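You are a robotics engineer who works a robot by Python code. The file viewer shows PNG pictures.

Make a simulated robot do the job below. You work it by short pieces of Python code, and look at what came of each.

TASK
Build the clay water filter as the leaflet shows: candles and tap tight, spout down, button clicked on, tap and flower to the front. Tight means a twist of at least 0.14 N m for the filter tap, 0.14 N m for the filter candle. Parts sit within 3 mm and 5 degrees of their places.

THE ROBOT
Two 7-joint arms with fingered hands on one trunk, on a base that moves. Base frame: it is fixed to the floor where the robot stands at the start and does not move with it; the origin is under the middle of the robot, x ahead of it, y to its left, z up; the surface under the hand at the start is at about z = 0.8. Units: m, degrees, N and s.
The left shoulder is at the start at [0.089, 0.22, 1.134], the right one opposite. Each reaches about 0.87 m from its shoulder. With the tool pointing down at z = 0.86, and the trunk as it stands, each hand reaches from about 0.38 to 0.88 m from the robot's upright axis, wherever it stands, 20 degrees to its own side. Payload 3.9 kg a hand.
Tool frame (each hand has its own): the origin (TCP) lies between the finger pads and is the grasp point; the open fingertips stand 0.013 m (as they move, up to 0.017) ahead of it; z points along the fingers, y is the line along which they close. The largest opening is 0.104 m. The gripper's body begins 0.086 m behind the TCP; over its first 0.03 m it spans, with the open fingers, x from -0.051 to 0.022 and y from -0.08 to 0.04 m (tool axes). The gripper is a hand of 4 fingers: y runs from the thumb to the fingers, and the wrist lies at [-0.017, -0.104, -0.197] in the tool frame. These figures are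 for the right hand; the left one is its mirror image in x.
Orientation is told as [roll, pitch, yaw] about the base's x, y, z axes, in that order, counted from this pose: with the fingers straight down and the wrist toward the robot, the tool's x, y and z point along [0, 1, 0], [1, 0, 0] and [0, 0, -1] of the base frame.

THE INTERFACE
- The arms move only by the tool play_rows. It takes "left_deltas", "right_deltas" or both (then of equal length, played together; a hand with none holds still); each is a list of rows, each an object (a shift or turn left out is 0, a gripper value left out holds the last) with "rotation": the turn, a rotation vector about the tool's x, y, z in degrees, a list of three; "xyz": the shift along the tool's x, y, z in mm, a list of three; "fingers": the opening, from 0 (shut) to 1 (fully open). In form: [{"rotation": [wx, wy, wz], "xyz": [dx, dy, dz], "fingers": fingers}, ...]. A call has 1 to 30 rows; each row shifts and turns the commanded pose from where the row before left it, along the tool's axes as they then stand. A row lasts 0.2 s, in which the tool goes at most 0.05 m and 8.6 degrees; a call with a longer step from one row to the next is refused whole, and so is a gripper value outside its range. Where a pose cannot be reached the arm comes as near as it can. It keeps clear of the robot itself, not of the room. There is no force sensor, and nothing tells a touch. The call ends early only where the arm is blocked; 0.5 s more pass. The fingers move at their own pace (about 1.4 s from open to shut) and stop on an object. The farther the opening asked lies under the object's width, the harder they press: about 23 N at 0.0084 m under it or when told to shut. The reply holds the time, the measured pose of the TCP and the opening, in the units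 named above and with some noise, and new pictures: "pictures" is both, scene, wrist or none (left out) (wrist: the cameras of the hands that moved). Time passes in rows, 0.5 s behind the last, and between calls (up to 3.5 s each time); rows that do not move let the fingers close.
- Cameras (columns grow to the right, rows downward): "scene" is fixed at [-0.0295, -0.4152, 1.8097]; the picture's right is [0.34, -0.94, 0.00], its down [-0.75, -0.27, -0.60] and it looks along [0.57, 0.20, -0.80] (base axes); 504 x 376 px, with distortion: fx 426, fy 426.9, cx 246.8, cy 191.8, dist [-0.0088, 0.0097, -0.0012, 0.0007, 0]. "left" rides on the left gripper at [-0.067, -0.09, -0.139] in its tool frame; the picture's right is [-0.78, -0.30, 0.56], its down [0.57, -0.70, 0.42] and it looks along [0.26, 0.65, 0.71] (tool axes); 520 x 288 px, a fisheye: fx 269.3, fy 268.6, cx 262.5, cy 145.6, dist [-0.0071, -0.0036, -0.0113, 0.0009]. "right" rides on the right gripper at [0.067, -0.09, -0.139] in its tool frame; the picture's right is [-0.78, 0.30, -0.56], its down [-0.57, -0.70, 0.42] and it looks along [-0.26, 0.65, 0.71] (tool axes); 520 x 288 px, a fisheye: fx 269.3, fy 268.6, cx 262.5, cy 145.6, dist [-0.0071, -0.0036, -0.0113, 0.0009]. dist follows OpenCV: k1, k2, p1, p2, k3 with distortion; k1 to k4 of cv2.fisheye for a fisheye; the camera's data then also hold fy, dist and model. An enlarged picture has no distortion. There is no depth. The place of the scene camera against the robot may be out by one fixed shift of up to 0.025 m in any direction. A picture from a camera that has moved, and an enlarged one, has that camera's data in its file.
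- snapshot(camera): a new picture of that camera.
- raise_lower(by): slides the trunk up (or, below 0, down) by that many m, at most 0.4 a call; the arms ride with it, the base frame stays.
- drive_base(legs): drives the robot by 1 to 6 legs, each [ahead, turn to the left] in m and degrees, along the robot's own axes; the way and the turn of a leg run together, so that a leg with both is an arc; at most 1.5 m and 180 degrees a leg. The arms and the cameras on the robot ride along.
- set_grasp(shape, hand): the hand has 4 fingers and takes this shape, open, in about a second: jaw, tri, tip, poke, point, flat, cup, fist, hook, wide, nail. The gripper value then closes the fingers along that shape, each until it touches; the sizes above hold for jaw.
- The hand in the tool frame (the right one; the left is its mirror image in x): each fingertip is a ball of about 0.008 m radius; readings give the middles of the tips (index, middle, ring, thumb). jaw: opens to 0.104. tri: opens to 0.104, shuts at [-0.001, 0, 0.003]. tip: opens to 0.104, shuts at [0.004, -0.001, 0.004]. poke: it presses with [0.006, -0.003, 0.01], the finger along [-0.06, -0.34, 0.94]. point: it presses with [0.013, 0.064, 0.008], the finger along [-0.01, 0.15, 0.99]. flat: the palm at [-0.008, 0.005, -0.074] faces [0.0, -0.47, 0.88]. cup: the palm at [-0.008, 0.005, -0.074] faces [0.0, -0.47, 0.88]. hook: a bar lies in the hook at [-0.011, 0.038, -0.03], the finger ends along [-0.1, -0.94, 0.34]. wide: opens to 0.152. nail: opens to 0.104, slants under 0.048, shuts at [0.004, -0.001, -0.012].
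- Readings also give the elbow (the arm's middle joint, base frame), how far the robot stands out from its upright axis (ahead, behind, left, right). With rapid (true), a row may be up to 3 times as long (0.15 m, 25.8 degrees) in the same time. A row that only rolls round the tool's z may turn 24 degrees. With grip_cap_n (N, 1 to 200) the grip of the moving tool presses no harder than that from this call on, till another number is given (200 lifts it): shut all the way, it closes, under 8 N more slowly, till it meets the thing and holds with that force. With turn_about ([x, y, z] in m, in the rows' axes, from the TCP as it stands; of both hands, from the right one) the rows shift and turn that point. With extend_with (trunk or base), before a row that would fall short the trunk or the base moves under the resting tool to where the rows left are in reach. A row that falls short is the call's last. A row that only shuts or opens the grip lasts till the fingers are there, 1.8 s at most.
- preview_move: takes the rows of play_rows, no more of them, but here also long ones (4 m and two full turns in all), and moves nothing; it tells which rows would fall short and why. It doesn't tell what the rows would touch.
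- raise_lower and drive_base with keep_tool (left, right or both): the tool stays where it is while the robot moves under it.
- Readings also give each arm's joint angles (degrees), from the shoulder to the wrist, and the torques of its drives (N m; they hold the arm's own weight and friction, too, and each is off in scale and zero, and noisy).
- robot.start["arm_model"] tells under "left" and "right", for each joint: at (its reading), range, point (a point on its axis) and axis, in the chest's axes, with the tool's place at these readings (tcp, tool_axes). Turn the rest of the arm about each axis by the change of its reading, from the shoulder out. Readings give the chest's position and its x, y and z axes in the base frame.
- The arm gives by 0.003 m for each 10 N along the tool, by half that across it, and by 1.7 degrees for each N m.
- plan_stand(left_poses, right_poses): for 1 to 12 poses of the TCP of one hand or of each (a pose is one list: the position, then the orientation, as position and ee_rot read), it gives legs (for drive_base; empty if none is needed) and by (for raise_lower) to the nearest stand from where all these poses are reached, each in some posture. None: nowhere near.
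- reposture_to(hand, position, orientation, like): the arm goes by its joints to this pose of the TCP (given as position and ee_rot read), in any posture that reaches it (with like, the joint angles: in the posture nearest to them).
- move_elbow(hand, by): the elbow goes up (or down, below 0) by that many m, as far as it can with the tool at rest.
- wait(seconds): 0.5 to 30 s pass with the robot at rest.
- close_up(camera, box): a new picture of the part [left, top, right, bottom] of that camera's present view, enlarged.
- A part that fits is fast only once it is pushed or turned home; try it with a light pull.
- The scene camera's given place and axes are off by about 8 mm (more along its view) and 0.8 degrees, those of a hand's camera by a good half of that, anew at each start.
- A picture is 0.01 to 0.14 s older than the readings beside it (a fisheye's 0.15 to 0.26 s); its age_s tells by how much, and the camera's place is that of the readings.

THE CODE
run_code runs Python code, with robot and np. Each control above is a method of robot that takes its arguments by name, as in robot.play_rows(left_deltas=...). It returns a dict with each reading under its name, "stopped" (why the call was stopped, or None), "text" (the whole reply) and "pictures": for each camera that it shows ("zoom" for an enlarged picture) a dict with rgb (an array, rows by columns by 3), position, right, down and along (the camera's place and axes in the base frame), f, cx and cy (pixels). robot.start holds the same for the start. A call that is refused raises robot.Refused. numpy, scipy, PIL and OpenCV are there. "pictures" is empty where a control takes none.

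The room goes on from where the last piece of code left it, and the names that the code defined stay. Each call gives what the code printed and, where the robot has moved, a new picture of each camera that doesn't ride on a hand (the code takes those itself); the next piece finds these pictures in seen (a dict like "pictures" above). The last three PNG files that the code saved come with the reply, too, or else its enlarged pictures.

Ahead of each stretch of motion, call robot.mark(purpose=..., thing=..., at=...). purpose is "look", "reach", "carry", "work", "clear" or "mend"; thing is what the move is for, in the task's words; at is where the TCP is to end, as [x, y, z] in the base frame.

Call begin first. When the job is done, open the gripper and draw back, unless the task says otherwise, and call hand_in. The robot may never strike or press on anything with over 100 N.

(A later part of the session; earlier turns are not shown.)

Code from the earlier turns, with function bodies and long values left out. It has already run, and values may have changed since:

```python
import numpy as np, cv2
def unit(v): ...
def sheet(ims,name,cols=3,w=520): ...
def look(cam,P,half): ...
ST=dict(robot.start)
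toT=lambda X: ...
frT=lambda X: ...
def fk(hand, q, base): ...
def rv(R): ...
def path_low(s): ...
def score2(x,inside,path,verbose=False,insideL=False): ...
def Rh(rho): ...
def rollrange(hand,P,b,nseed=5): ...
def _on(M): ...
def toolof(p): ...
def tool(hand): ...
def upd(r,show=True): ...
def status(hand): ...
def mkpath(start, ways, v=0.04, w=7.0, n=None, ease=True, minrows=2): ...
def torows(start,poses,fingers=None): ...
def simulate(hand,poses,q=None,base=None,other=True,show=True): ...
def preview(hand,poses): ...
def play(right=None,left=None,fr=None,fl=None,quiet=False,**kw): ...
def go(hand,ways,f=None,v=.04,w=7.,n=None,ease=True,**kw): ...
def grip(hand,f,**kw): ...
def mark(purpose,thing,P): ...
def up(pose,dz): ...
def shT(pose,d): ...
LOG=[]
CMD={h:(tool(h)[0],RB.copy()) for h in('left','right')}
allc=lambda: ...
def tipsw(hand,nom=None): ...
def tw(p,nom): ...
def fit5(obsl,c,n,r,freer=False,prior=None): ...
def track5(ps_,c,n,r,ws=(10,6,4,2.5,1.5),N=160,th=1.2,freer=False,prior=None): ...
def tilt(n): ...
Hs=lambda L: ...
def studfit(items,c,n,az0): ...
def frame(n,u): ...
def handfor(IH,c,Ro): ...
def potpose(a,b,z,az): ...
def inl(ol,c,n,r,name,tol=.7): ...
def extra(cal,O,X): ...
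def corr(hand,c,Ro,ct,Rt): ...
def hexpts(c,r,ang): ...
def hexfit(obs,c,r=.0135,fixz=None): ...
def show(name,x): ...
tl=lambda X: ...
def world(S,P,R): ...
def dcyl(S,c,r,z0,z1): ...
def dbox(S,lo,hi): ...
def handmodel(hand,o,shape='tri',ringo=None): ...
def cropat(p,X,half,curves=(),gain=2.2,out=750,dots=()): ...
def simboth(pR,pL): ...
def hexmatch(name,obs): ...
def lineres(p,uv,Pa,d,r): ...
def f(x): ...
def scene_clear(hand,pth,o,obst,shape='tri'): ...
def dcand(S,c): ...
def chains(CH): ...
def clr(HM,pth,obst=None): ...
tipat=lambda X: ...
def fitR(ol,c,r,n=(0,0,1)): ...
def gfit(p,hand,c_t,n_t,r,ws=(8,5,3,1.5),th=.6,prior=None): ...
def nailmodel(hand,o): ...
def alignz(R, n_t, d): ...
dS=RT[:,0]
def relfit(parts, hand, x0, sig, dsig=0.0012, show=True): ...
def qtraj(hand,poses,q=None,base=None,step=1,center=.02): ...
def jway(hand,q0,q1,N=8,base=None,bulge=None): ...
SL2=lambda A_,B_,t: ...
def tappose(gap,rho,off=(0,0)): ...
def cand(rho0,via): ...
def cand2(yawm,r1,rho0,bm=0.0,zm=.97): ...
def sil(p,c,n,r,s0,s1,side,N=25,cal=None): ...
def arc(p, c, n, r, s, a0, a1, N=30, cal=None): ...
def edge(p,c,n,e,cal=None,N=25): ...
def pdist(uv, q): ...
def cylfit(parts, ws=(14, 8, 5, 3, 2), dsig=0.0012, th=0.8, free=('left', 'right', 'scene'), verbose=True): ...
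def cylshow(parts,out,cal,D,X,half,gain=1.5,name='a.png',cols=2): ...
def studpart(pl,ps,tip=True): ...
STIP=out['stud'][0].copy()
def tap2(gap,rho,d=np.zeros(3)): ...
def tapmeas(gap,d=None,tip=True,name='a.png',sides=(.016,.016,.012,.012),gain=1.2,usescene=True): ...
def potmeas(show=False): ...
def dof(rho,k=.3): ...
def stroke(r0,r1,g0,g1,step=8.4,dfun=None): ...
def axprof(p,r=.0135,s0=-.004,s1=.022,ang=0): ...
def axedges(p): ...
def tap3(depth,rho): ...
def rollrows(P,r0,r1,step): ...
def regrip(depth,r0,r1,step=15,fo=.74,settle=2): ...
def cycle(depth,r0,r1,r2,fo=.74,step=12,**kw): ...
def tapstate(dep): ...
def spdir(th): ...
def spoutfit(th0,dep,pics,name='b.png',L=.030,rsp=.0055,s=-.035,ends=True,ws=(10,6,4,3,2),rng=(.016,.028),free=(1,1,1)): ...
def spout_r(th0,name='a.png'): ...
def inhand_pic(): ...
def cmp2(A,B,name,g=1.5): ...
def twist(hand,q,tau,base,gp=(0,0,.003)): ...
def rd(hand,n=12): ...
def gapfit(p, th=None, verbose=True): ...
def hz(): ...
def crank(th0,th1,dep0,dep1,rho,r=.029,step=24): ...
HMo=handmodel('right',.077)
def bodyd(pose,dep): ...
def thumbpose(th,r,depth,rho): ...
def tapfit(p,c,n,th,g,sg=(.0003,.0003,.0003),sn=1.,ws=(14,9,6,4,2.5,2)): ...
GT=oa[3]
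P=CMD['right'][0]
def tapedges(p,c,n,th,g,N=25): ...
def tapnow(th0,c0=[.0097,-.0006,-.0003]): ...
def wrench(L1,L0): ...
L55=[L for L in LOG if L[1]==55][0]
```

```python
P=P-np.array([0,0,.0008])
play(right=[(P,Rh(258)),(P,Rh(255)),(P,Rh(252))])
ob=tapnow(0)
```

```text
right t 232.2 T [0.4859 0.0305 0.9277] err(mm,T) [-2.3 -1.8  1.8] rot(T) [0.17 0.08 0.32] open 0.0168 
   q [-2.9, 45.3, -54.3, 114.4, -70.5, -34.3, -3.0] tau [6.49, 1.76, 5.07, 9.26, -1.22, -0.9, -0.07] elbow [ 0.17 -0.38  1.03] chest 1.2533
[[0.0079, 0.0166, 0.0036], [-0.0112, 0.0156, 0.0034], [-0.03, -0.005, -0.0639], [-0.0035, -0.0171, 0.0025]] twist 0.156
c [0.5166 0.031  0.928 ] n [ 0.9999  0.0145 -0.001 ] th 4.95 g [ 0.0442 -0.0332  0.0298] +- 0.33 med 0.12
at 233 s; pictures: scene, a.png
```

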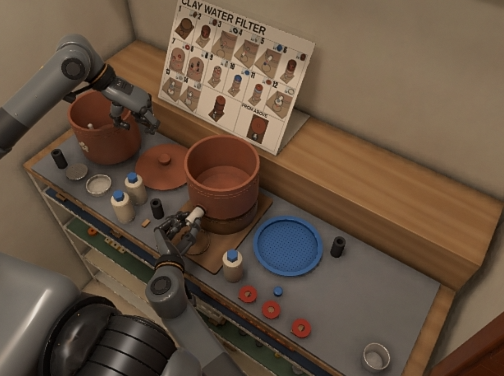

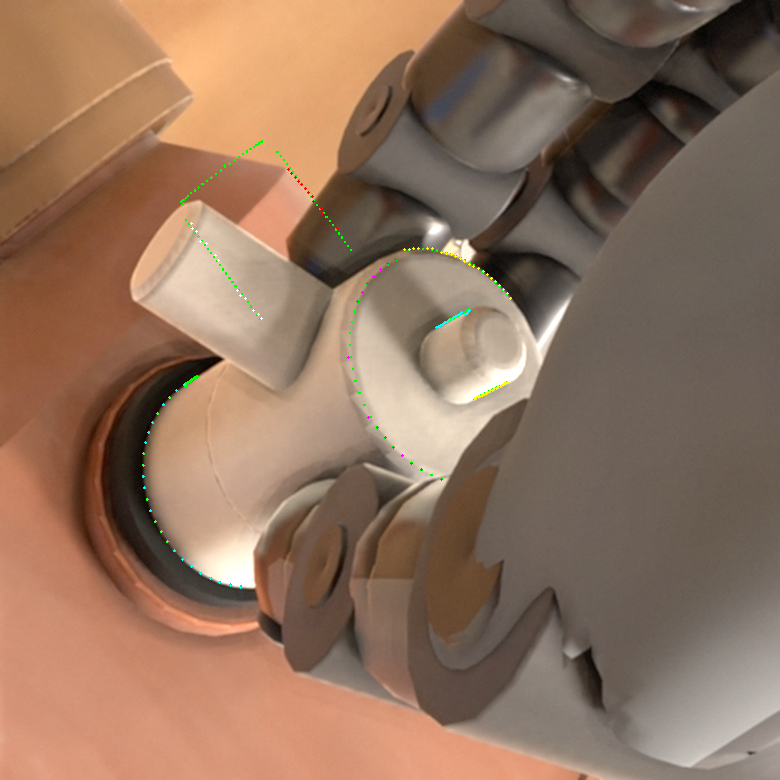

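```python
ob=tapnow(-20,[.0093,-.001,-.001])
play(right=rollrows(P,252,270,6))
ob=tapnow(-6,[.0097,-.001,-.001])
```

```text
[[0.0079, 0.0166, 0.0036], [-0.0112, 0.0156, 0.0034], [-0.03, -0.005, -0.0639], [-0.0035, -0.0171, 0.0025]] twist 0.156
c [0.5167 0.031  0.928 ] n [ 0.9999  0.0132 -0.0016] th -18.49 g [ 0.0442 -0.0332  0.0298] +- 0.19 med 0.12
right t 234.4 T [0.487  0.0308 0.9273] err(mm,T) [-1.2 -1.5  1.3] rot(T) [-0.45 -0.24  0.16] open 0.0165 
   q [-1.8, 46.6, -53.0, 108.9, -94.7, -35.6, 35.8] tau [6.36, 2.15, 5.24, 8.86, -0.24, -1.47, -0.02] elbow [ 0.18 -0.39  1.03] chest 1.2533
[[0.0085, 0.0163, 0.0043], [-0.0112, 0.0156, 0.0034], [-0.03, -0.005, -0.0639], [-0.0014, -0.0174, 0.0027]] twist 0.102
c [0.5177 0.0309 0.927 ] n [ 0.9999  0.0148 -0.0008] th -3.18 g [ 0.0442 -0.0332  0.0298] +- 0.18 med 0.14
at 235 s; pictures: scene, a.png
```

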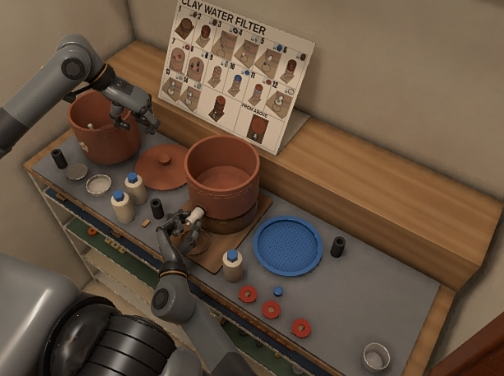

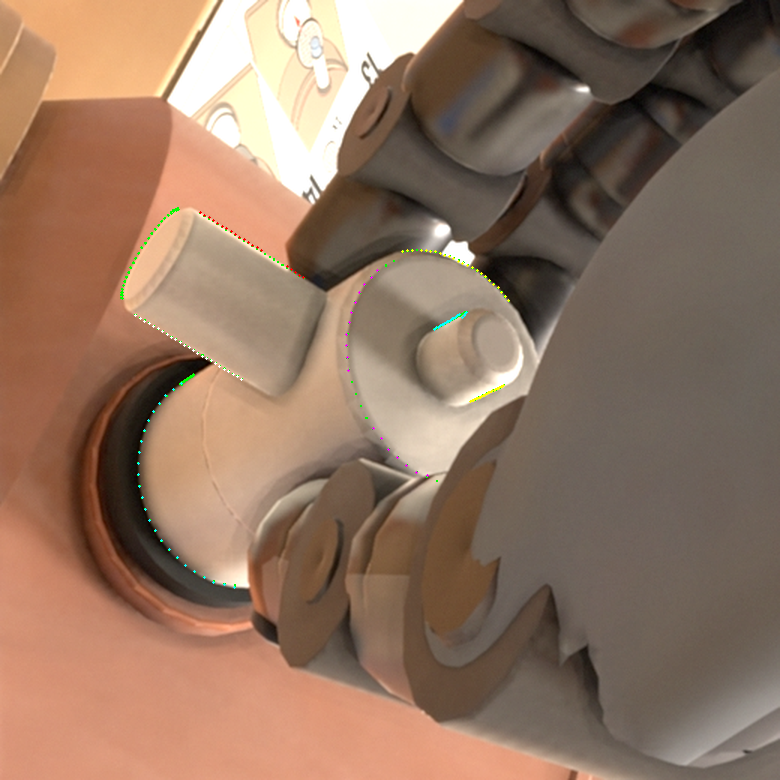

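```python
play(right=[(P,Rh(272.5)),(P,Rh(275))])
ob=tapnow(1,[.0102,-.001,-.002])
play(right=[(P,Rh(272)),(P,Rh(269))])
ob=tapnow(ob[2],[.0102,-.001,-.002])
```

```text
right t 235.9 T [0.4875 0.0306 0.9278] err(mm,T) [-0.7 -1.7  1.8] rot(T) [-0.34 -0.04  0.27] open 0.016 
   q [-0.6, 47.1, -54.0, 107.5, -98.7, -38.2, 44.6] tau [6.64, 2.54, 5.38, 8.44, -0.06, -1.54, 0.16] elbow [ 0.19 -0.38  1.04] chest 1.2533
[[0.0085, 0.0163, 0.0043], [-0.0112, 0.0156, 0.0034], [-0.03, -0.005, -0.0639], [-0.0014, -0.0174, 0.0027]] twist 0.286
c [0.5181 0.0306 0.9272] n [0.9999 0.0172 0.0006] th 1.71 g [ 0.0442 -0.0332  0.0298] +- 0.18 med 0.12
right t 237.6 T [0.4858 0.0306 0.9287] err(mm,T) [-2.4 -1.7  2.7] rot(T) [-0.15 -0.24  0.2 ] open 0.016 
   q [-2.2, 46.3, -52.6, 109.2, -93.7, -34.9, 33.9] tau [3.26, 3.21, 1.95, 4.94, 0.54, -0.23, 0.37] elbow [ 0.18 -0.38  1.04] chest 1.2533
[[0.0085, 0.0163, 0.0043], [-0.0113, 0.0142, 0.0029], [-0.03, -0.005, -0.0639], [0.0012, -0.0177, 0.0028]] twist 0.198
c [0.5164 0.0303 0.9274] n [0.9999 0.017  0.0025] th 1.98 g [ 0.0442 -0.0332  0.0298] +- 0.19 med 0.13
at 239 s; pictures: scene, a.png
```

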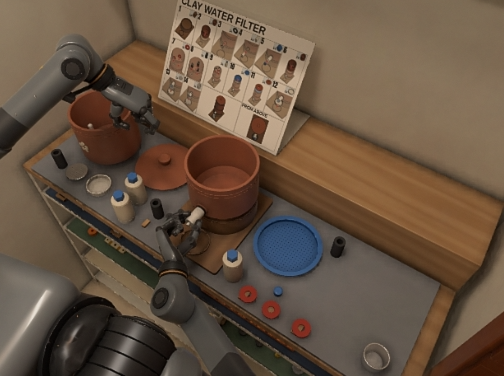

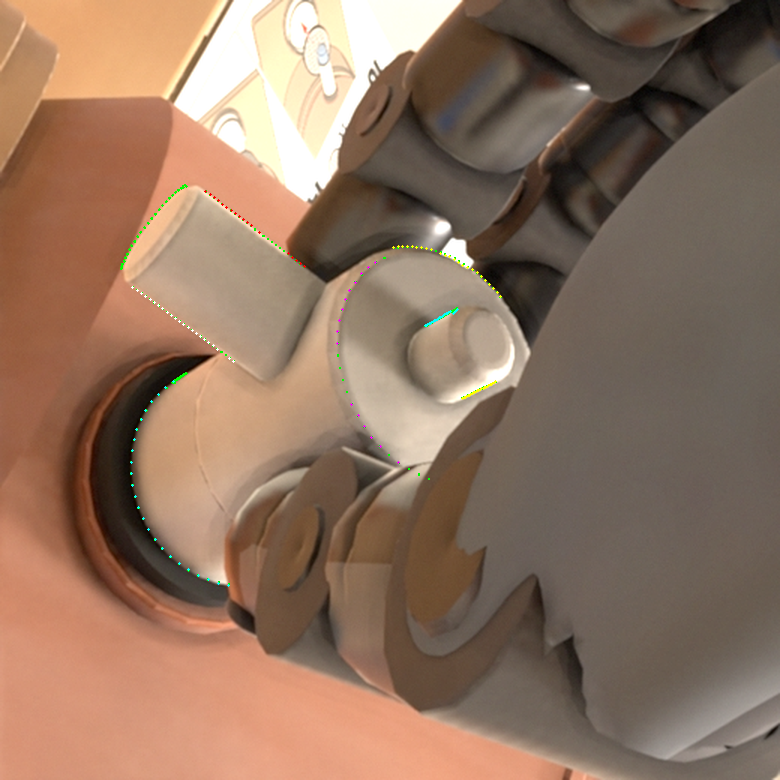

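```python
play(right=[(P,Rh(266.5)),(P,Rh(264)),(P,Rh(262))])
A=inhand_pic()
for th0 in (2,-6,-14):
    ob,ib=tapfit(A,STIP+frT([.0097,-.0015,-.002]),unit(frT([1,0.012,0])),th0,GT,sg=(.00001,.00001,.00001),sn=.3,ws=(12,9,6,4,2.5,2)); ib.save('abc'[(2-th0)//8]+'.png')
print(ST['right_fingertips'],twist('right',*LOG[-1][8:11])[:2])
```

```text
right t 240.0 T [0.4875 0.0316 0.929 ] err(mm,T) [-0.7 -0.8  3. ] rot(T) [ 0.34 -0.66  0.11] open 0.016 
   q [-3.8, 45.0, -51.5, 110.8, -87.0, -32.4, 20.5] tau [2.73, 4.13, 0.86, 3.6, 0.58, 0.28, 0.37] elbow [ 0.17 -0.38  1.03] chest 1.2524
c [0.5181 0.0312 0.9269] n [0.9999 0.015  0.0018] th 1.79 g [ 0.0442 -0.0332  0.0298] +- 0.21 med 0.1
c [0.5182 0.0312 0.927 ] n [0.9999 0.0146 0.0016] th -7.64 g [ 0.0442 -0.0332  0.0298] +- 0.31 med 0.15
c [0.5182 0.0312 0.927 ] n [0.9999 0.0145 0.0015] th -7.83 g [ 0.0442 -0.0332  0.0298] +- 0.32 med 0.14
[[0.0084, 0.0164, 0.0038], [-0.0111, 0.0132, 0.0036], [-0.03, -0.005, -0.0639], [0.0019, -0.0178, 0.0024]] [np.float64(0.2866268994781115), np.float64(0.10345923914336205)]
at 240 s; pictures: scene, a.png, b.png, c.png
```

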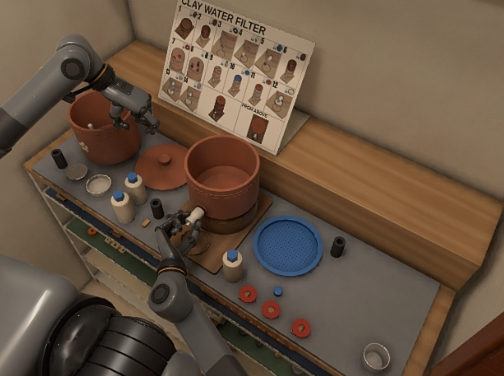

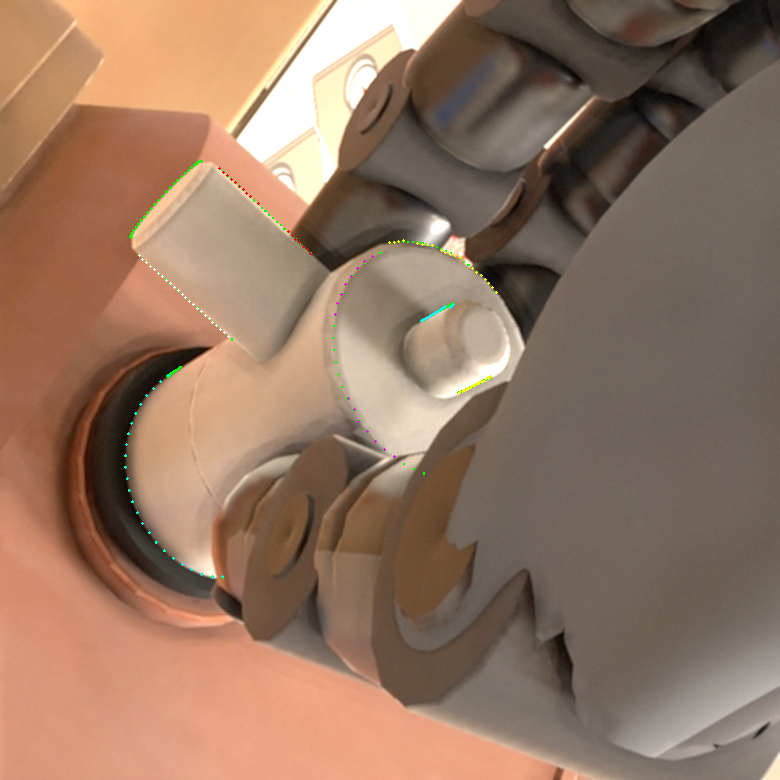

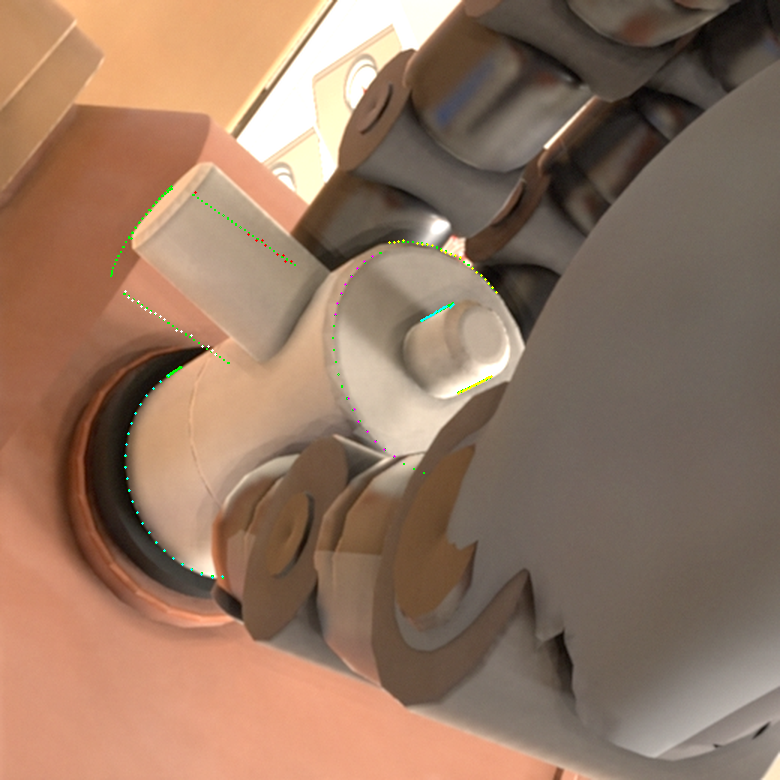

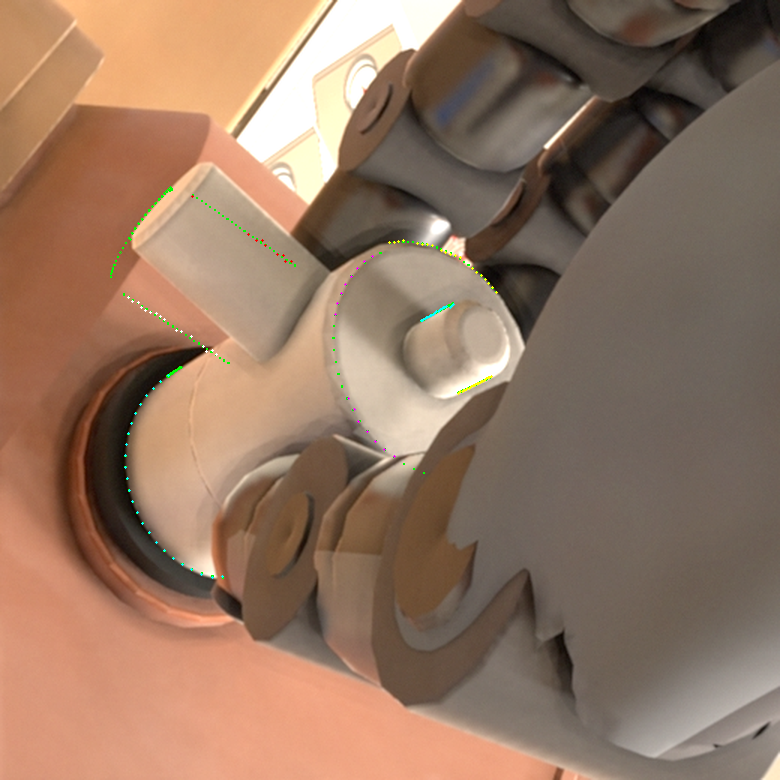

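```python
mark('mend','filter tap',P)
play(right=rollrows(P,262,222,8))
A=inhand_pic()
ob,ib=tapfit(A,STIP+frT([.0097,-.0015,-.002]),unit(frT([1,0.012,0])),-46,GT,sg=(.00001,.00001,.00001),sn=.3,ws=(25,18,12,9,6,4,2.5,2)); ib.save('b.png')
o2,pl,ps=tapstate(.0125)
```

```text
right t 242.2 T [0.4862 0.0318 0.9271] err(mm,T) [-2.  -0.6  1.2] rot(T) [-0.29  0.03  0.34] open 0.0155 
   q [5.2, 43.0, -63.2, 121.4, -39.3, -56.5, -52.7] tau [4.45, 1.86, 3.06, 5.89, -0.55, -0.38, 0.24] elbow [ 0.21 -0.36  1.03] chest 1.2532
c [0.5172 0.0313 0.9277] n [ 0.9999  0.0146 -0.0006] th -46.02 g [ 0.0442 -0.0332  0.0298] +- 0.17 med 0.11
cam [-2.1  0.  -3.4 -0.   0.2  0. ] med res 0.11
tap [0.5202 0.0318 0.9288] [ 0.9999  0.0113 -0.0019]
rel mouth-stud tip (mm,T) [12.7049 -0.4008 -0.3727] vs STIP [12.7049 -0.4008 -0.3727]
pot [0.6199 0.0336 1.0191] d mm [ 0.7  1.2 -1.4] [0.19 0.02] 0.28
[[0.0085, 0.0152, 0.0042], [-0.0113, 0.0136, 0.0028], [-0.03, -0.005, -0.0639], [-0.0027, -0.0177, 0.0028]] [(-3.9, 0.03), (-3.45, 0.11), (12.05, 1.33), (12.6, 0.29), (16.05, 0.3), (17.05, 0.54), (17.65, 0.1), (18.1, 0.06), (18.6, 0.04), (19.2, 0.03), (20.8, 0.16), (21.55, 0.07)]
at 242 s; pictures: scene, b.png, a.png
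```

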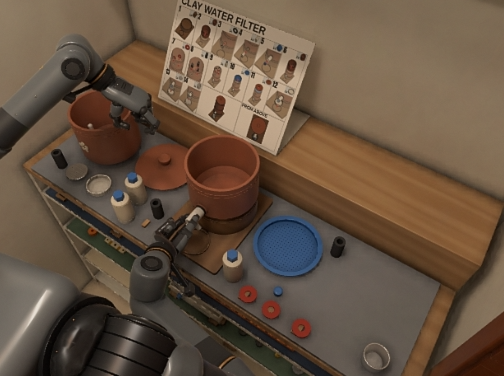

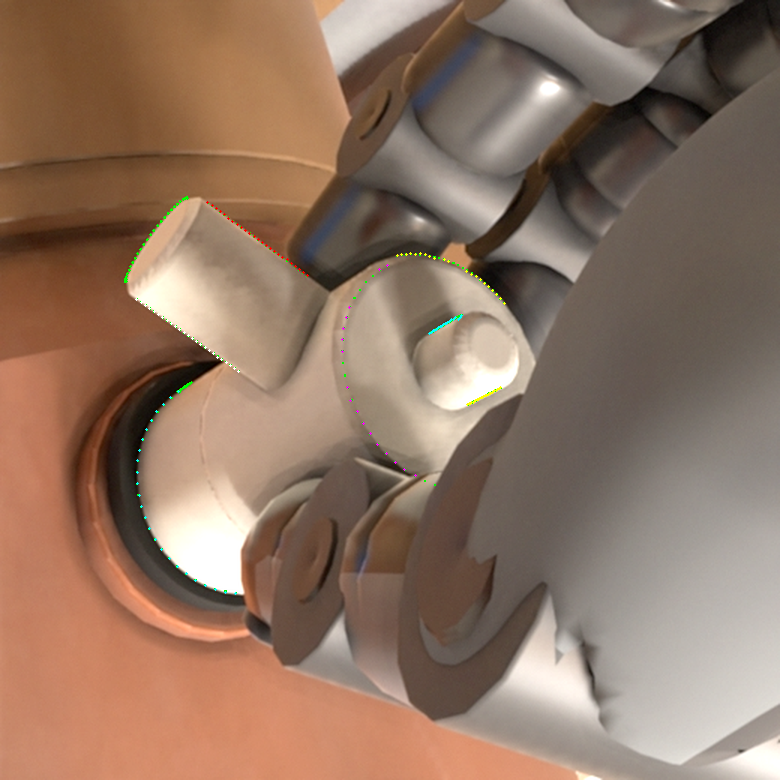

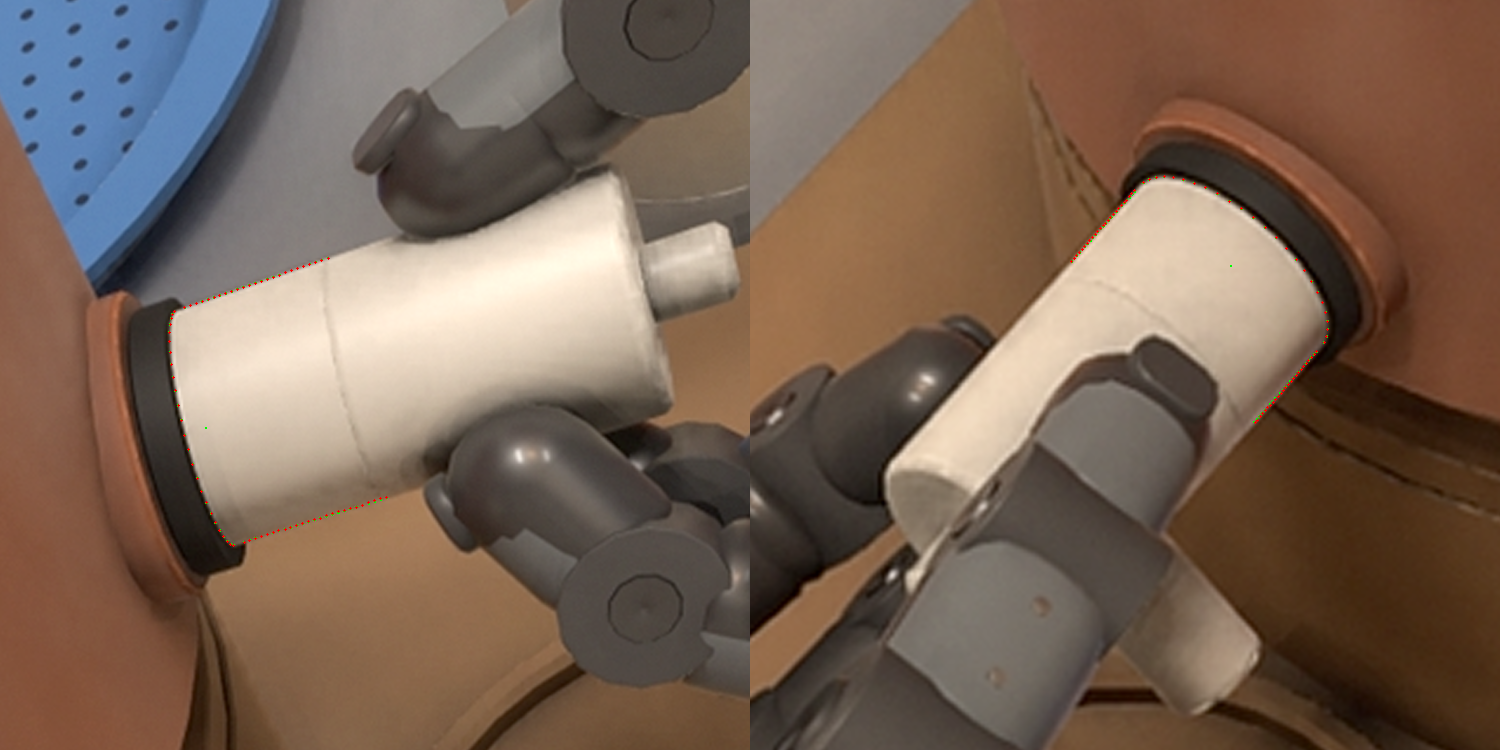

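```python
AXO=frT([0,-.0012,0])
P0=tap3(.0124,0)[0]+AXO
a=mkpath(CMD['right'],[(P0,Rh(222))],n=4,ease=False)+rollrows(P0,222,372,15)
b=[thumbpose(th,r,.0122,372) for th,r in[(1090,.040),(1084,.032),(1072,.029)]]
N=43; sp=np.ones(N); sp[-1]=.3; sp[-2]=.7; t=np.cumsum(sp)/sp.sum()
c1=[thumbpose(1072+(80-1072)*x_,.029,.0122-.0042*x_,np.interp(x_,[0,.85,1],[372,372,350])) for x_ in t]
e1=[thumbpose(th,r,.008,ro) for th,r,ro in[(88,.036,346),(86,.047,340),(66,.050,333),(38,.050,326),(8,.050,319),(338,.049,314),(318,.0478,312),(312,.0478,312)]]
pth=a+b+c1+e1
print(clr(HMo,pth),min(bodyd((p[0]-AXO,p[1]),.010) for p in pth)); simulate('right',pth)
play(right=a+b+c1,fr={0:.74})
o2,pl,ps=tapstate(.008)
sheet([cropat(p,STIP-dS*.015,.055,[],1.4) for p in (pl,ps)],'b.png',2,750)
```

```text
{'pot': (26.7, 14), 'stud': (15.8, 26)} 0.005144667114454857
sim right rows 69 ikerr 0.0000 margin 20 env 0.039 torso 0.049 other 0.220 [   8.   42.  -64.   93. -110.  -67.   87.]
right t 257.8 T [0.4824 0.0669 0.9685] err(mm,T) [-1.3 -1.6  0.1] rot(T) [-0.03 -0.17  0.  ] open 0.077 
   q [5.1, 23.7, -56.0, 84.6, -117.4, -80.3, 113.8] tau [5.86, -1.66, 2.65, 6.28, 0.16, -0.67, 0.01] elbow [ 0.19 -0.28  0.98] chest 1.2527
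cam [-2.6 -0.  -3.4 -0.   0.1  0. ] med res 0.1
tap [0.5164 0.0318 0.9285] [ 1.      0.0079 -0.0034]
rel mouth-stud tip (mm,T) [ 8.8181 -0.3362 -0.6815] vs STIP [ 8.8181 -0.3362 -0.6815]
pot [0.62   0.0336 1.0191] d mm [ 0.8  1.1 -1.4] [ 0.26 -0.24] 0.19
[[0.0112, 0.0456, 0.0039], [-0.0111, 0.0474, 0.0043], [-0.0306, -0.0074, -0.0544], [0.0002, -0.0476, 0.0026]] [(7.9, 0.7), (11.35, 0.8), (12.5, 0.2), (16.05, 0.32), (17.05, 0.56), (17.65, 0.1), (18.1, 0.07), (18.65, 0.03), (19.0, 0.03), (20.75, 0.19), (21.55, 0.05)]
at 258 s; pictures: scene, a.png, b.png
```

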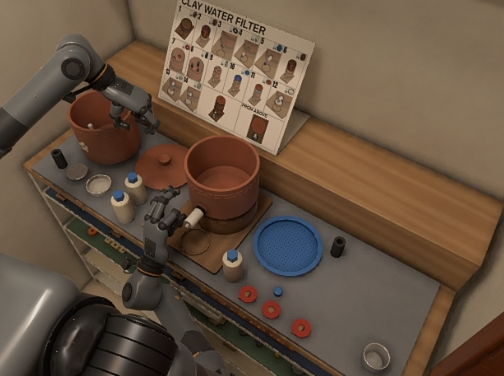

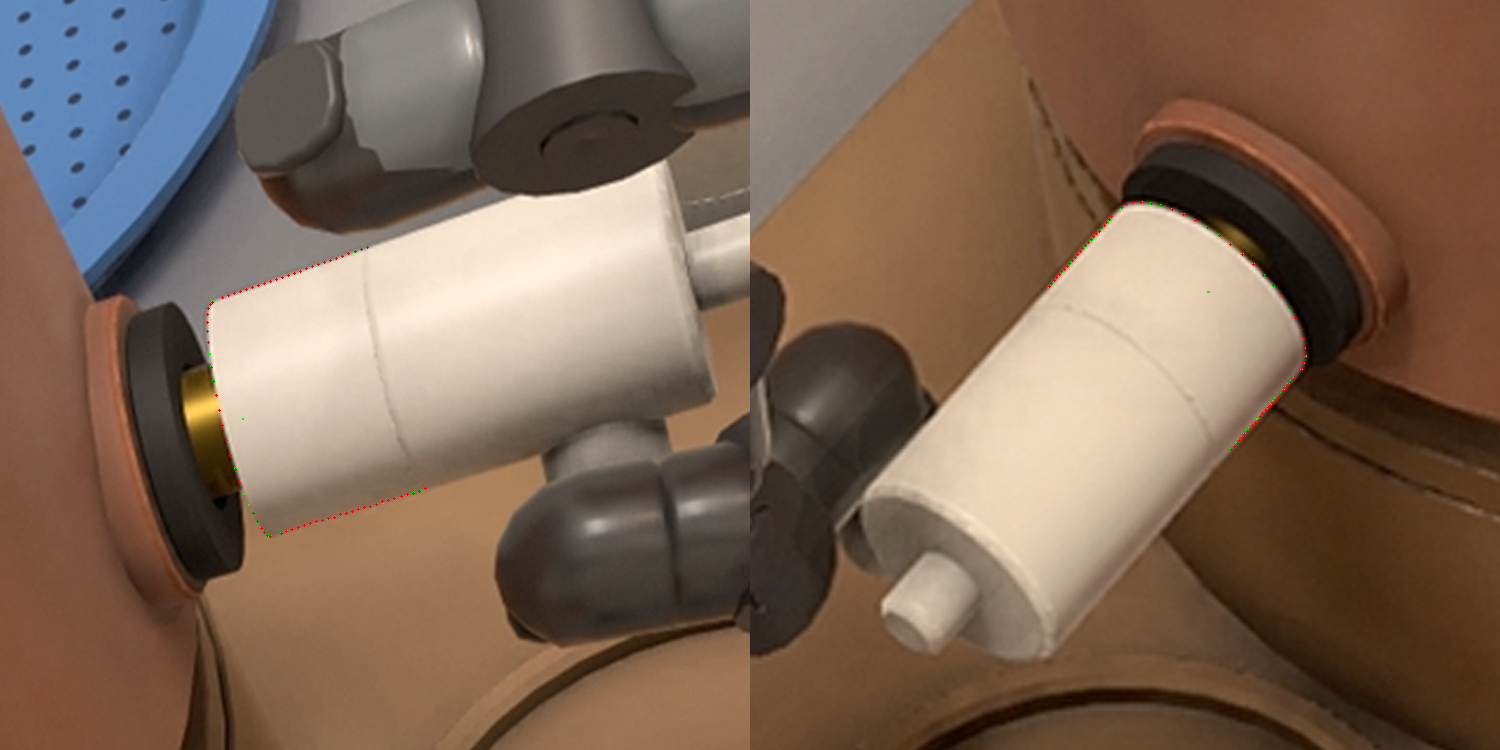

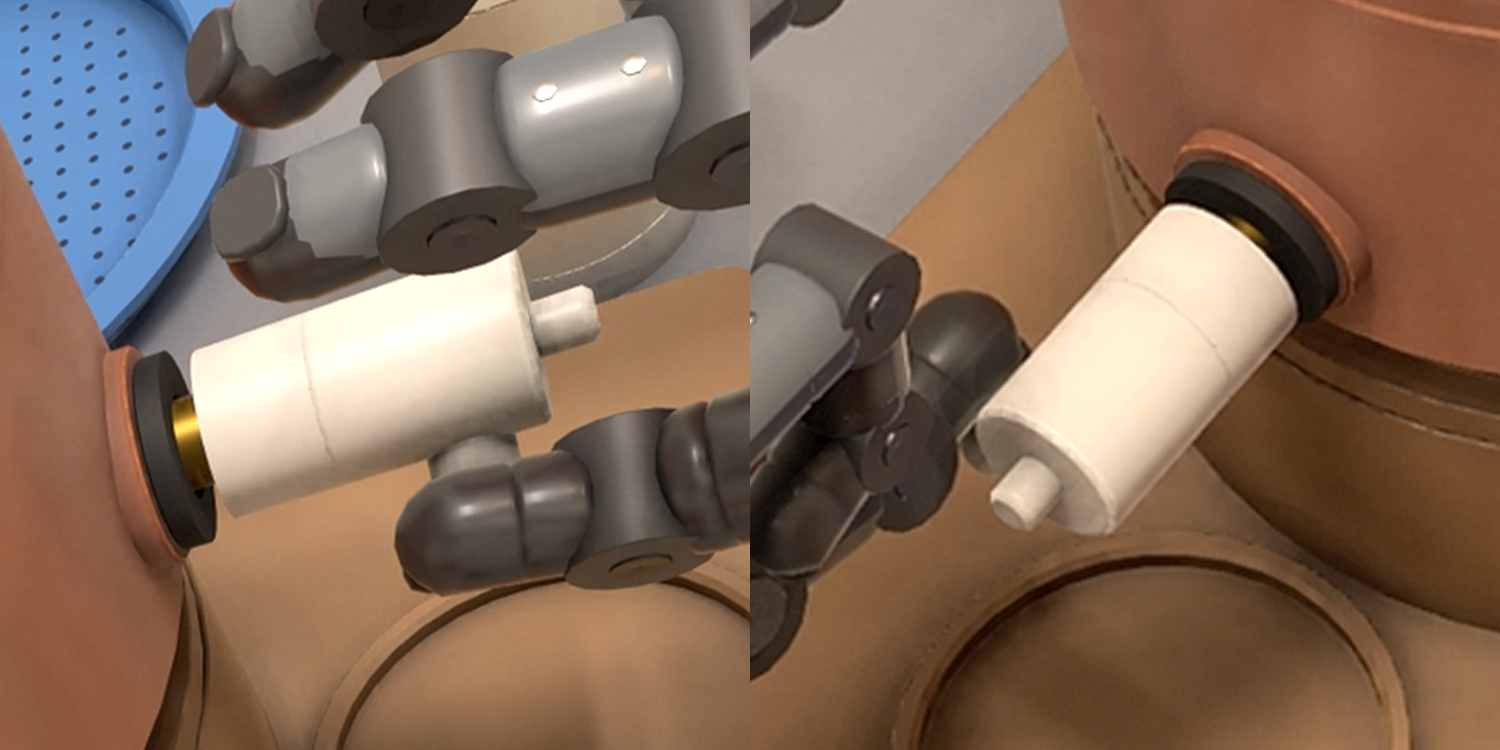

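```python
AXO=frT([0,-.0007,0])
e1=[thumbpose(th,r,.008,ro) for th,r,ro in[(88,.036,346),(86,.047,339),(66,.050,331),(38,.050,323),(6,.050,315),(334,.049,309),(312,.0478,306),(305,.0478,305)]]
mark('mend','filter tap',e1[-1][0])
play(right=e1+[e1[-1]],fr={len(e1)-1:.42,len(e1):0},settle=0,grip_cap_n=15)
print(ST['right_fingertips'])
N=10; sp=np.ones(N); sp[[0,-1]]=.5; t=np.cumsum(sp)/sp.sum()
pth=[(tap3(np.interp(x_,[0,.5,.7,1],[.008,.0074,.0062,.004]),0)[0]+AXO*(1-x_*.5),Rh(305-68*x_)) for x_ in t]
play(right=pth)
A=inhand_pic()
ob,ib=tapfit(A,STIP+frT([.003,-.0015,-.002]),unit(frT([1,0.0,0.01])),-28,GT,sg=(.00001,.00001,.00001),sn=.6,ws=(25,18,12,9,6,4,2.5,2)); ib.save('b.png')
o2,pl,ps=tapstate(.004)
```

```text
right t 261.8 T [0.4831 0.0305 0.9257] err(mm,T) [-0.5 -1.6 -0.5] rot(T) [-0.21  0.02  0.16] open 0.0179 
   q [0.9, 41.8, -55.3, 97.3, -115.9, -56.3, 82.9] tau [4.75, 3.15, 3.2, 5.95, 0.44, -1.08, 0.12] elbow [ 0.19 -0.36  1.02] chest 1.2528
[[0.0085, 0.017, 0.0037], [-0.0105, 0.0152, 0.0036], [-0.03, -0.0073, -0.0587], [0.0002, -0.0177, 0.0026]]
right t 264.4 T [0.4793 0.0304 0.9262] err(mm,T) [-0.4 -2.1 -0.1] rot(T) [-0.35 -0.26  0.1 ] open 0.0187 
   q [-7.9, 38.4, -52.9, 119.1, -52.5, -39.2, -40.6] tau [3.0, 1.11, 2.54, 7.54, -0.98, 0.16, 0.13] elbow [ 0.14 -0.36  1.01] chest 1.2516
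c [0.51   0.0304 0.9266] n [0.9997 0.0197 0.0113] th -21.01 g [ 0.0442 -0.0332  0.0298] +- 0.20 med 0.08
cam [-3.5  0.1 -5.4 -0.2  0.   0. ] med res 0.11
stud [0.5076 0.0319 0.9292] [ 1.      0.     -0.0003]
tap [0.5127 0.0312 0.9286] [1.     0.0073 0.004 ]
rel mouth-stud tip (mm,T) [ 5.1017 -0.7204 -0.5491] vs STIP [ 5.1099 -0.9404 -0.5673]
pot [0.62   0.0335 1.0192] d mm [ 0.8  1.1 -1.3] [ 0.28 -0.2 ] 0.18
[[0.0085, 0.017, 0.0037], [-0.0105, 0.0152, 0.0036], [-0.0301, -0.0039, -0.0631], [-0.0006, -0.0183, 0.0018]] [(4.1, 0.69), (5.65, 0.05), (6.9, 0.04), (8.45, 0.05), (9.55, 0.04), (10.4, 0.04), (11.25, 0.77), (12.35, 0.19), (15.95, 0.32), (16.9, 0.53), (17.5, 0.09), (17.95, 0.06), (18.55, 0.03), (20.65, 0.17), (21.45, 0.07)]
at 264 s; pictures: scene, b.png, a.png
```

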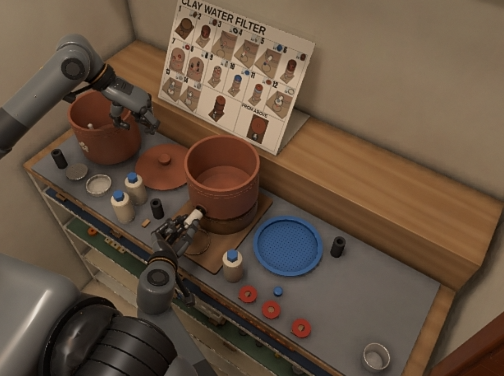

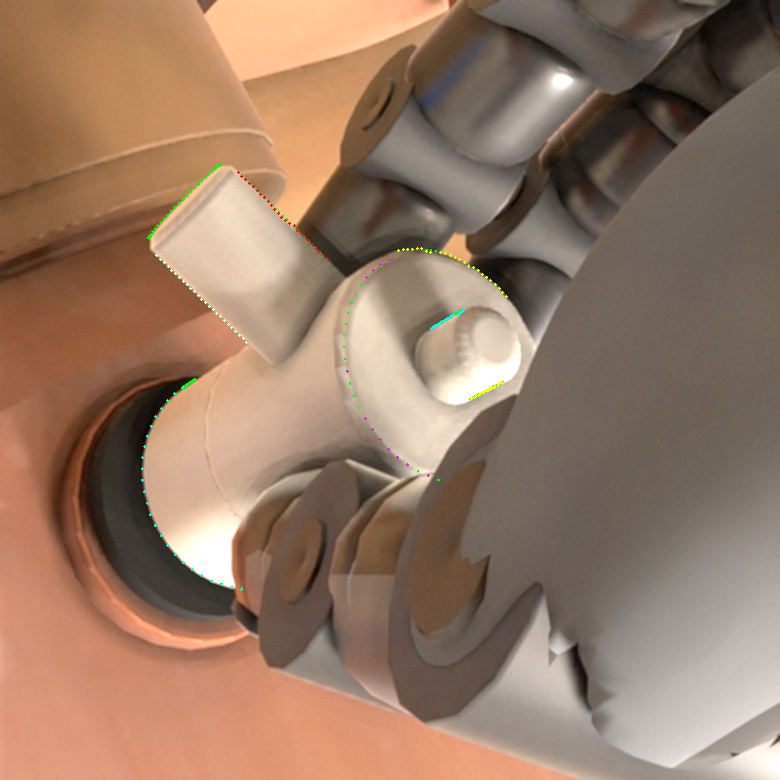

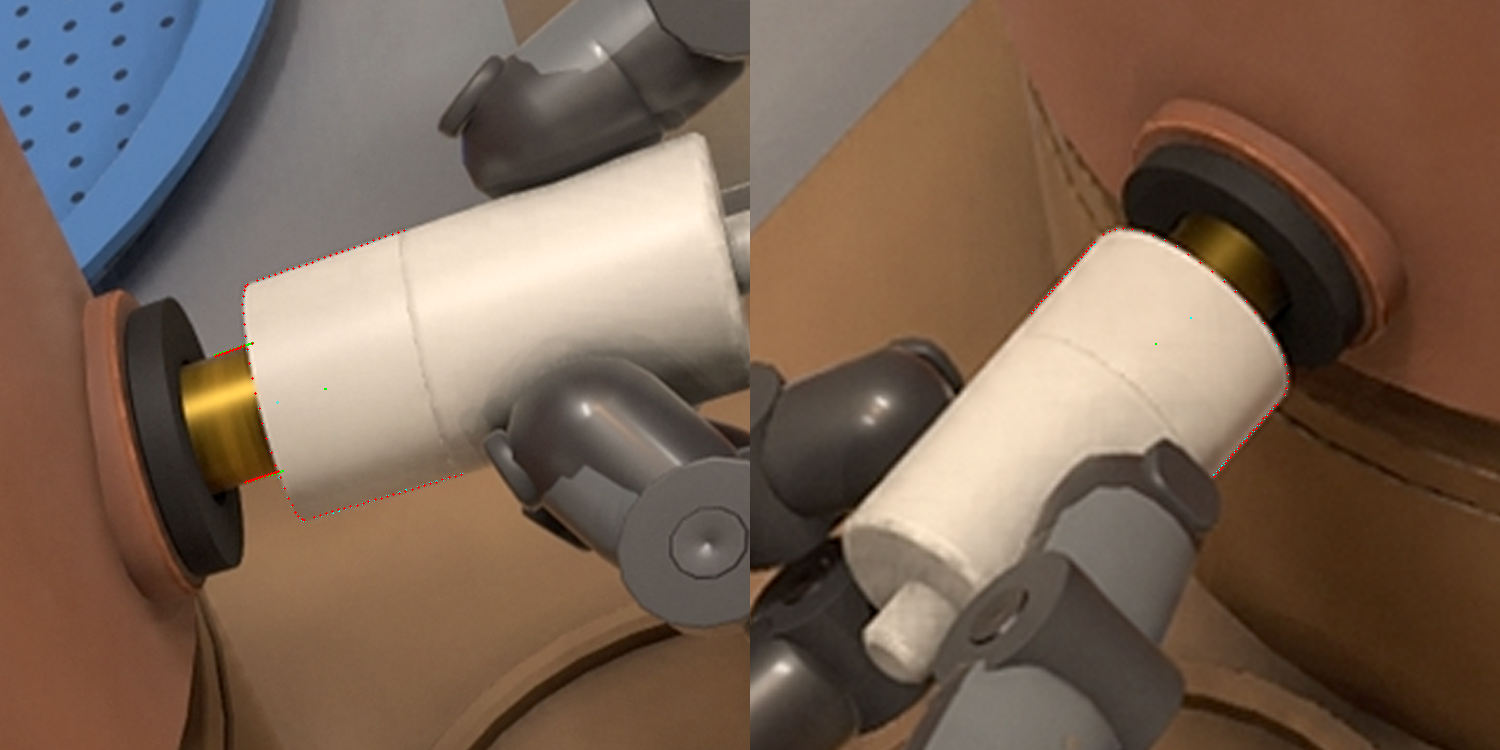

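```python
offs=frT([0,.0002,.0002])
pth=mkpath(CMD['right'],[(tap3(.004,0)[0]+offs,Rh(253))],n=3,ease=False)
pth+=[pth[-1]]+mkpath(pth[-1],[(tap3(.0093,0)[0]+offs,Rh(253))],n=3,ease=False)
mark('mend','filter tap',pth[-1][0])
play(right=pth)
A=inhand_pic()
ob,ib=tapfit(A,STIP+frT([.0055,-.0015,-.002]),unit(frT([1,0.012,0.0])),-5,GT,sg=(.00001,.00001,.00001),sn=.3,ws=(18,12,9,6,4,2.5,2)); ib.save('b.png')
o2,pl,ps=tapstate(.008)
```

```text
right t 266.7 T [0.4821 0.0308 0.9268] err(mm,T) [-2.8 -2.2  0.3] rot(T) [-0.19 -0.39 -0.1 ] open 0.0193 
   q [-15.0, 33.7, -42.8, 113.5, -76.1, -22.6, -10.1] tau [2.83, 1.62, 2.9, 8.03, -0.17, -0.45, 0.04] elbow [ 0.1  -0.35  1.  ] chest 1.2515
c [0.5125 0.0306 0.9268] n [0.9999 0.0147 0.0008] th -4.68 g [ 0.0442 -0.0332  0.0298] +- 0.21 med 0.08
cam [-2.9 -0.  -4.4 -0.   0.1  0. ] med res 0.12
tap [0.5161 0.0316 0.9288] [ 1.      0.0065 -0.002 ]
rel mouth-stud tip (mm,T) [ 8.5722 -0.5567 -0.3733] vs STIP [ 8.5722 -0.5567 -0.3733]
pot [0.62   0.0335 1.0192] d mm [ 0.8  1.1 -1.3] [ 0.28 -0.2 ] 0.2
[[0.0085, 0.017, 0.0037], [-0.0105, 0.0152, 0.0036], [-0.0301, -0.0039, -0.0631], [-0.0006, -0.0183, 0.0018]] [(7.75, 0.71), (11.3, 0.76), (12.4, 0.19), (16.0, 0.32), (17.0, 0.51), (17.6, 0.09), (18.0, 0.07), (19.15, 0.04), (20.7, 0.17), (21.5, 0.07)]
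at 267 s; pictures: scene, b.png, a.png
```

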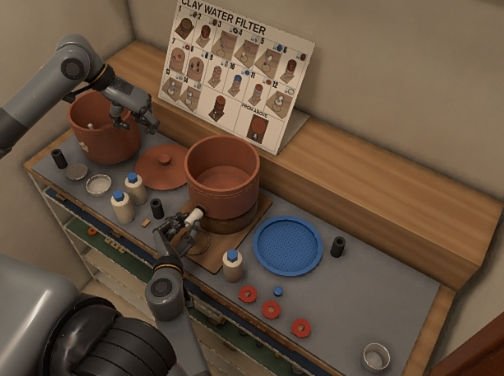

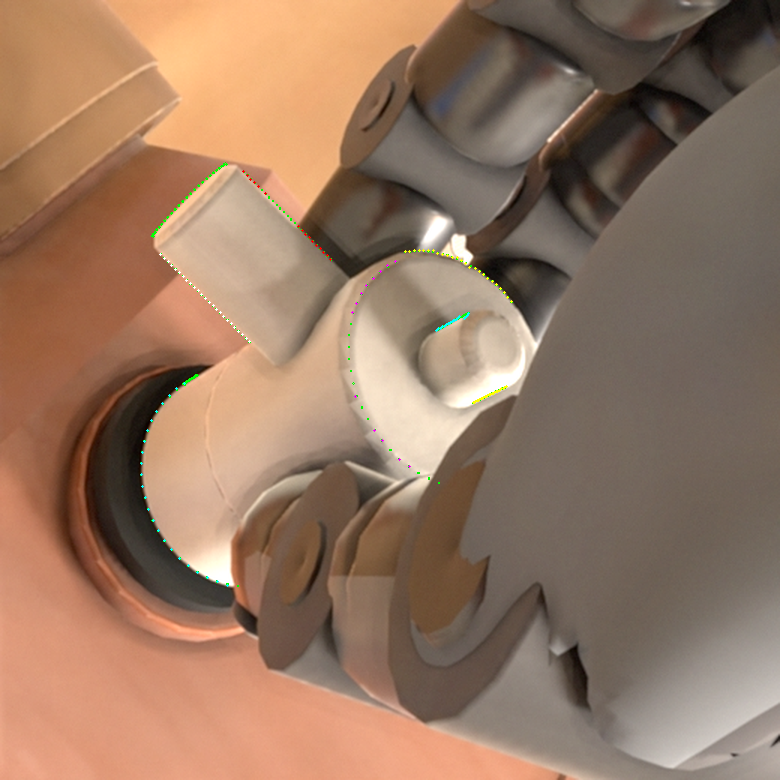

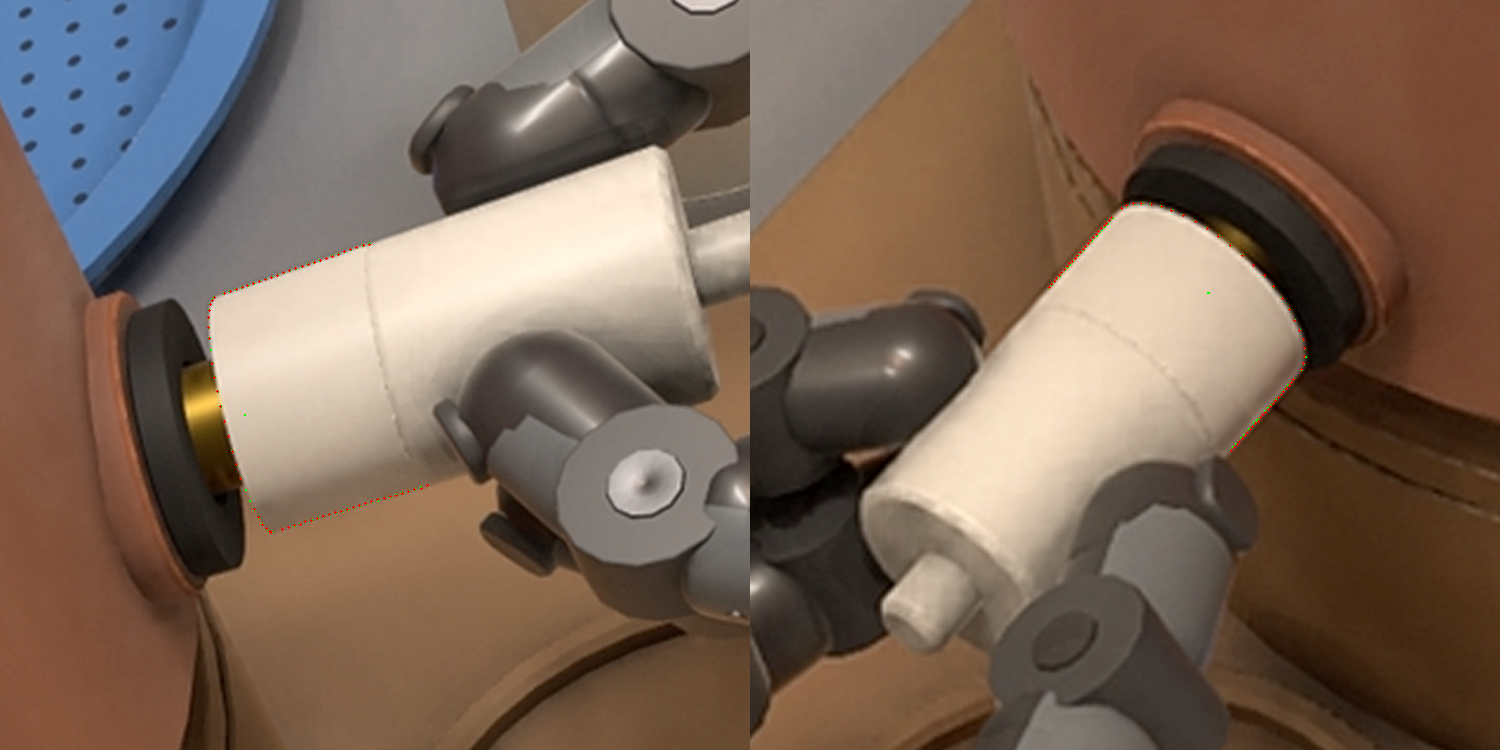

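```python
N=16; sp=np.ones(N); sp[[0,-1]]=.5; t=np.cumsum(sp)/sp.sum()
pth=[(tap3(.0093+.0007*x_,0)[0]+offs*(1-x_)+frT([0,.0006*x_,0]),Rh(253+(372-253)*x_)) for x_ in t]
mark('work','filter tap',pth[-1][0])
play(right=pth)
o2,pl,ps=tapstate(.009)
e=axedges(pl); gapv=max([q for q in e if 15<q[0]<20],key=lambda q:q[1])[0]-max([q for q in e if 6<q[0]<10.5],key=lambda q:q[1])[0]; print('gap',gapv)
if gapv<9.0:
    AXO=frT([0,-.0005,0])
    a=mkpath(CMD['right'],[(tap3(.009,0)[0]+AXO,Rh(372))],n=4,ease=False)
    b=[thumbpose(th,r,.009,ro) for th,r,ro in[(22,.043,372),(40,.034,372),(60,.029,372)]]
    N=40; sp=np.ones(N); sp[-1]=.3; sp[-2]=.7; t=np.cumsum(sp)/sp.sum()
    c1=[thumbpose(60+(990-60)*x_,.029,.009+.0037*x_,np.interp(x_,[0,.75,1],[372,360,305])) for x_ in t]
    mark('work','filter tap',c1[-1][0])
    play(right=a+b+c1,fr={0:.74})
    o2,pl,ps=tapstate(.0128)
    pr=look('right',STIP-dS*.015,.06)
    ob,ib=tapfit(pr,STIP+frT([.0105,-.001,-.002]),unit(frT([1,0.012,0.0])),302,GT,sg=(.00001,.00001,.00001),sn=.3,ws=(18,12,9,6,4,2.5,2)); ib.save('b.png')
```

```text
right t 270.6 T [0.4831 0.0304 0.9269] err(mm,T) [-2.6 -3.   0.6] rot(T) [-0.2  -0.34  0.03] open 0.0184 
   q [2.7, 16.8, -52.4, 72.2, -116.7, -92.9, 139.2] tau [5.79, -1.33, 1.41, 7.01, -0.14, -0.6, 0.08] elbow [ 0.17 -0.25  0.97] chest 1.2518
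cam [-2.9  0.  -3.2 -0.   0.1  0. ] med res 0.12
tap [0.5168 0.0313 0.9287] [ 1.      0.0078 -0.0039]
rel mouth-stud tip (mm,T) [ 9.2185 -0.8742 -0.5208] vs STIP [ 9.2185 -0.8742 -0.5208]
pot [0.62   0.0333 1.0193] d mm [ 0.7  0.9 -1.1] [ 0.28 -0.22] 0.23
[[0.0085, 0.017, 0.0037], [-0.0105, 0.0152, 0.0036], [-0.0301, -0.0039, -0.0631], [-0.0006, -0.0183, 0.0018]] [(8.0, 0.76), (11.05, 0.76), (12.2, 0.18), (15.75, 0.32), (16.7, 0.54), (17.3, 0.08), (17.75, 0.07), (18.4, 0.03), (18.9, 0.03), (20.5, 0.17), (21.3, 0.07)]
gap 8.7
right t 283.5 T [0.4866 0.0402 0.9548] err(mm,T) [-1.8 -2.2  1.1] rot(T) [-0.13 -0.09  0.1 ] open 0.0787 
   q [-1.1, 40.5, -51.3, 101.8, -115.8, -51.3, 79.8] tau [4.49, 2.42, 2.97, 6.79, 0.29, -0.76, 0.11] elbow [ 0.18 -0.36  1.01] chest 1.2517
cam [-1.6  0.  -0.3  0.   0.2  0.1] med res 0.14
tap [0.5208 0.0317 0.928 ] [ 0.9999  0.0127 -0.003 ]
rel mouth-stud tip (mm,T) [13.2372 -0.471  -1.2218] vs STIP [13.2372 -0.471  -1.2218]
pot [0.62   0.0333 1.0193] d mm [ 0.8  0.9 -1.2] [ 0.27 -0.23] 0.22
[[0.0108, 0.0458, 0.0039], [-0.0107, 0.0454, 0.0039], [-0.0304, -0.0068, -0.0541], [-0.0002, -0.0488, 0.0034]] [(-3.65, 0.12), (11.95, 1.31), (12.45, 0.29), (15.95, 0.34), (16.9, 0.55), (17.5, 0.1), (17.95, 0.06), (18.45, 0.03), (19.1, 0.03), (20.65, 0.18), (21.5, 0.06)]
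c [0.5176 0.0305 0.9267] n [ 0.9999  0.0146 -0.0006] th 297.15 g [ 0.0442 -0.0332  0.0298] +- 0.24 med 0.1
at 284 s; pictures: scene, a.png, b.png
```

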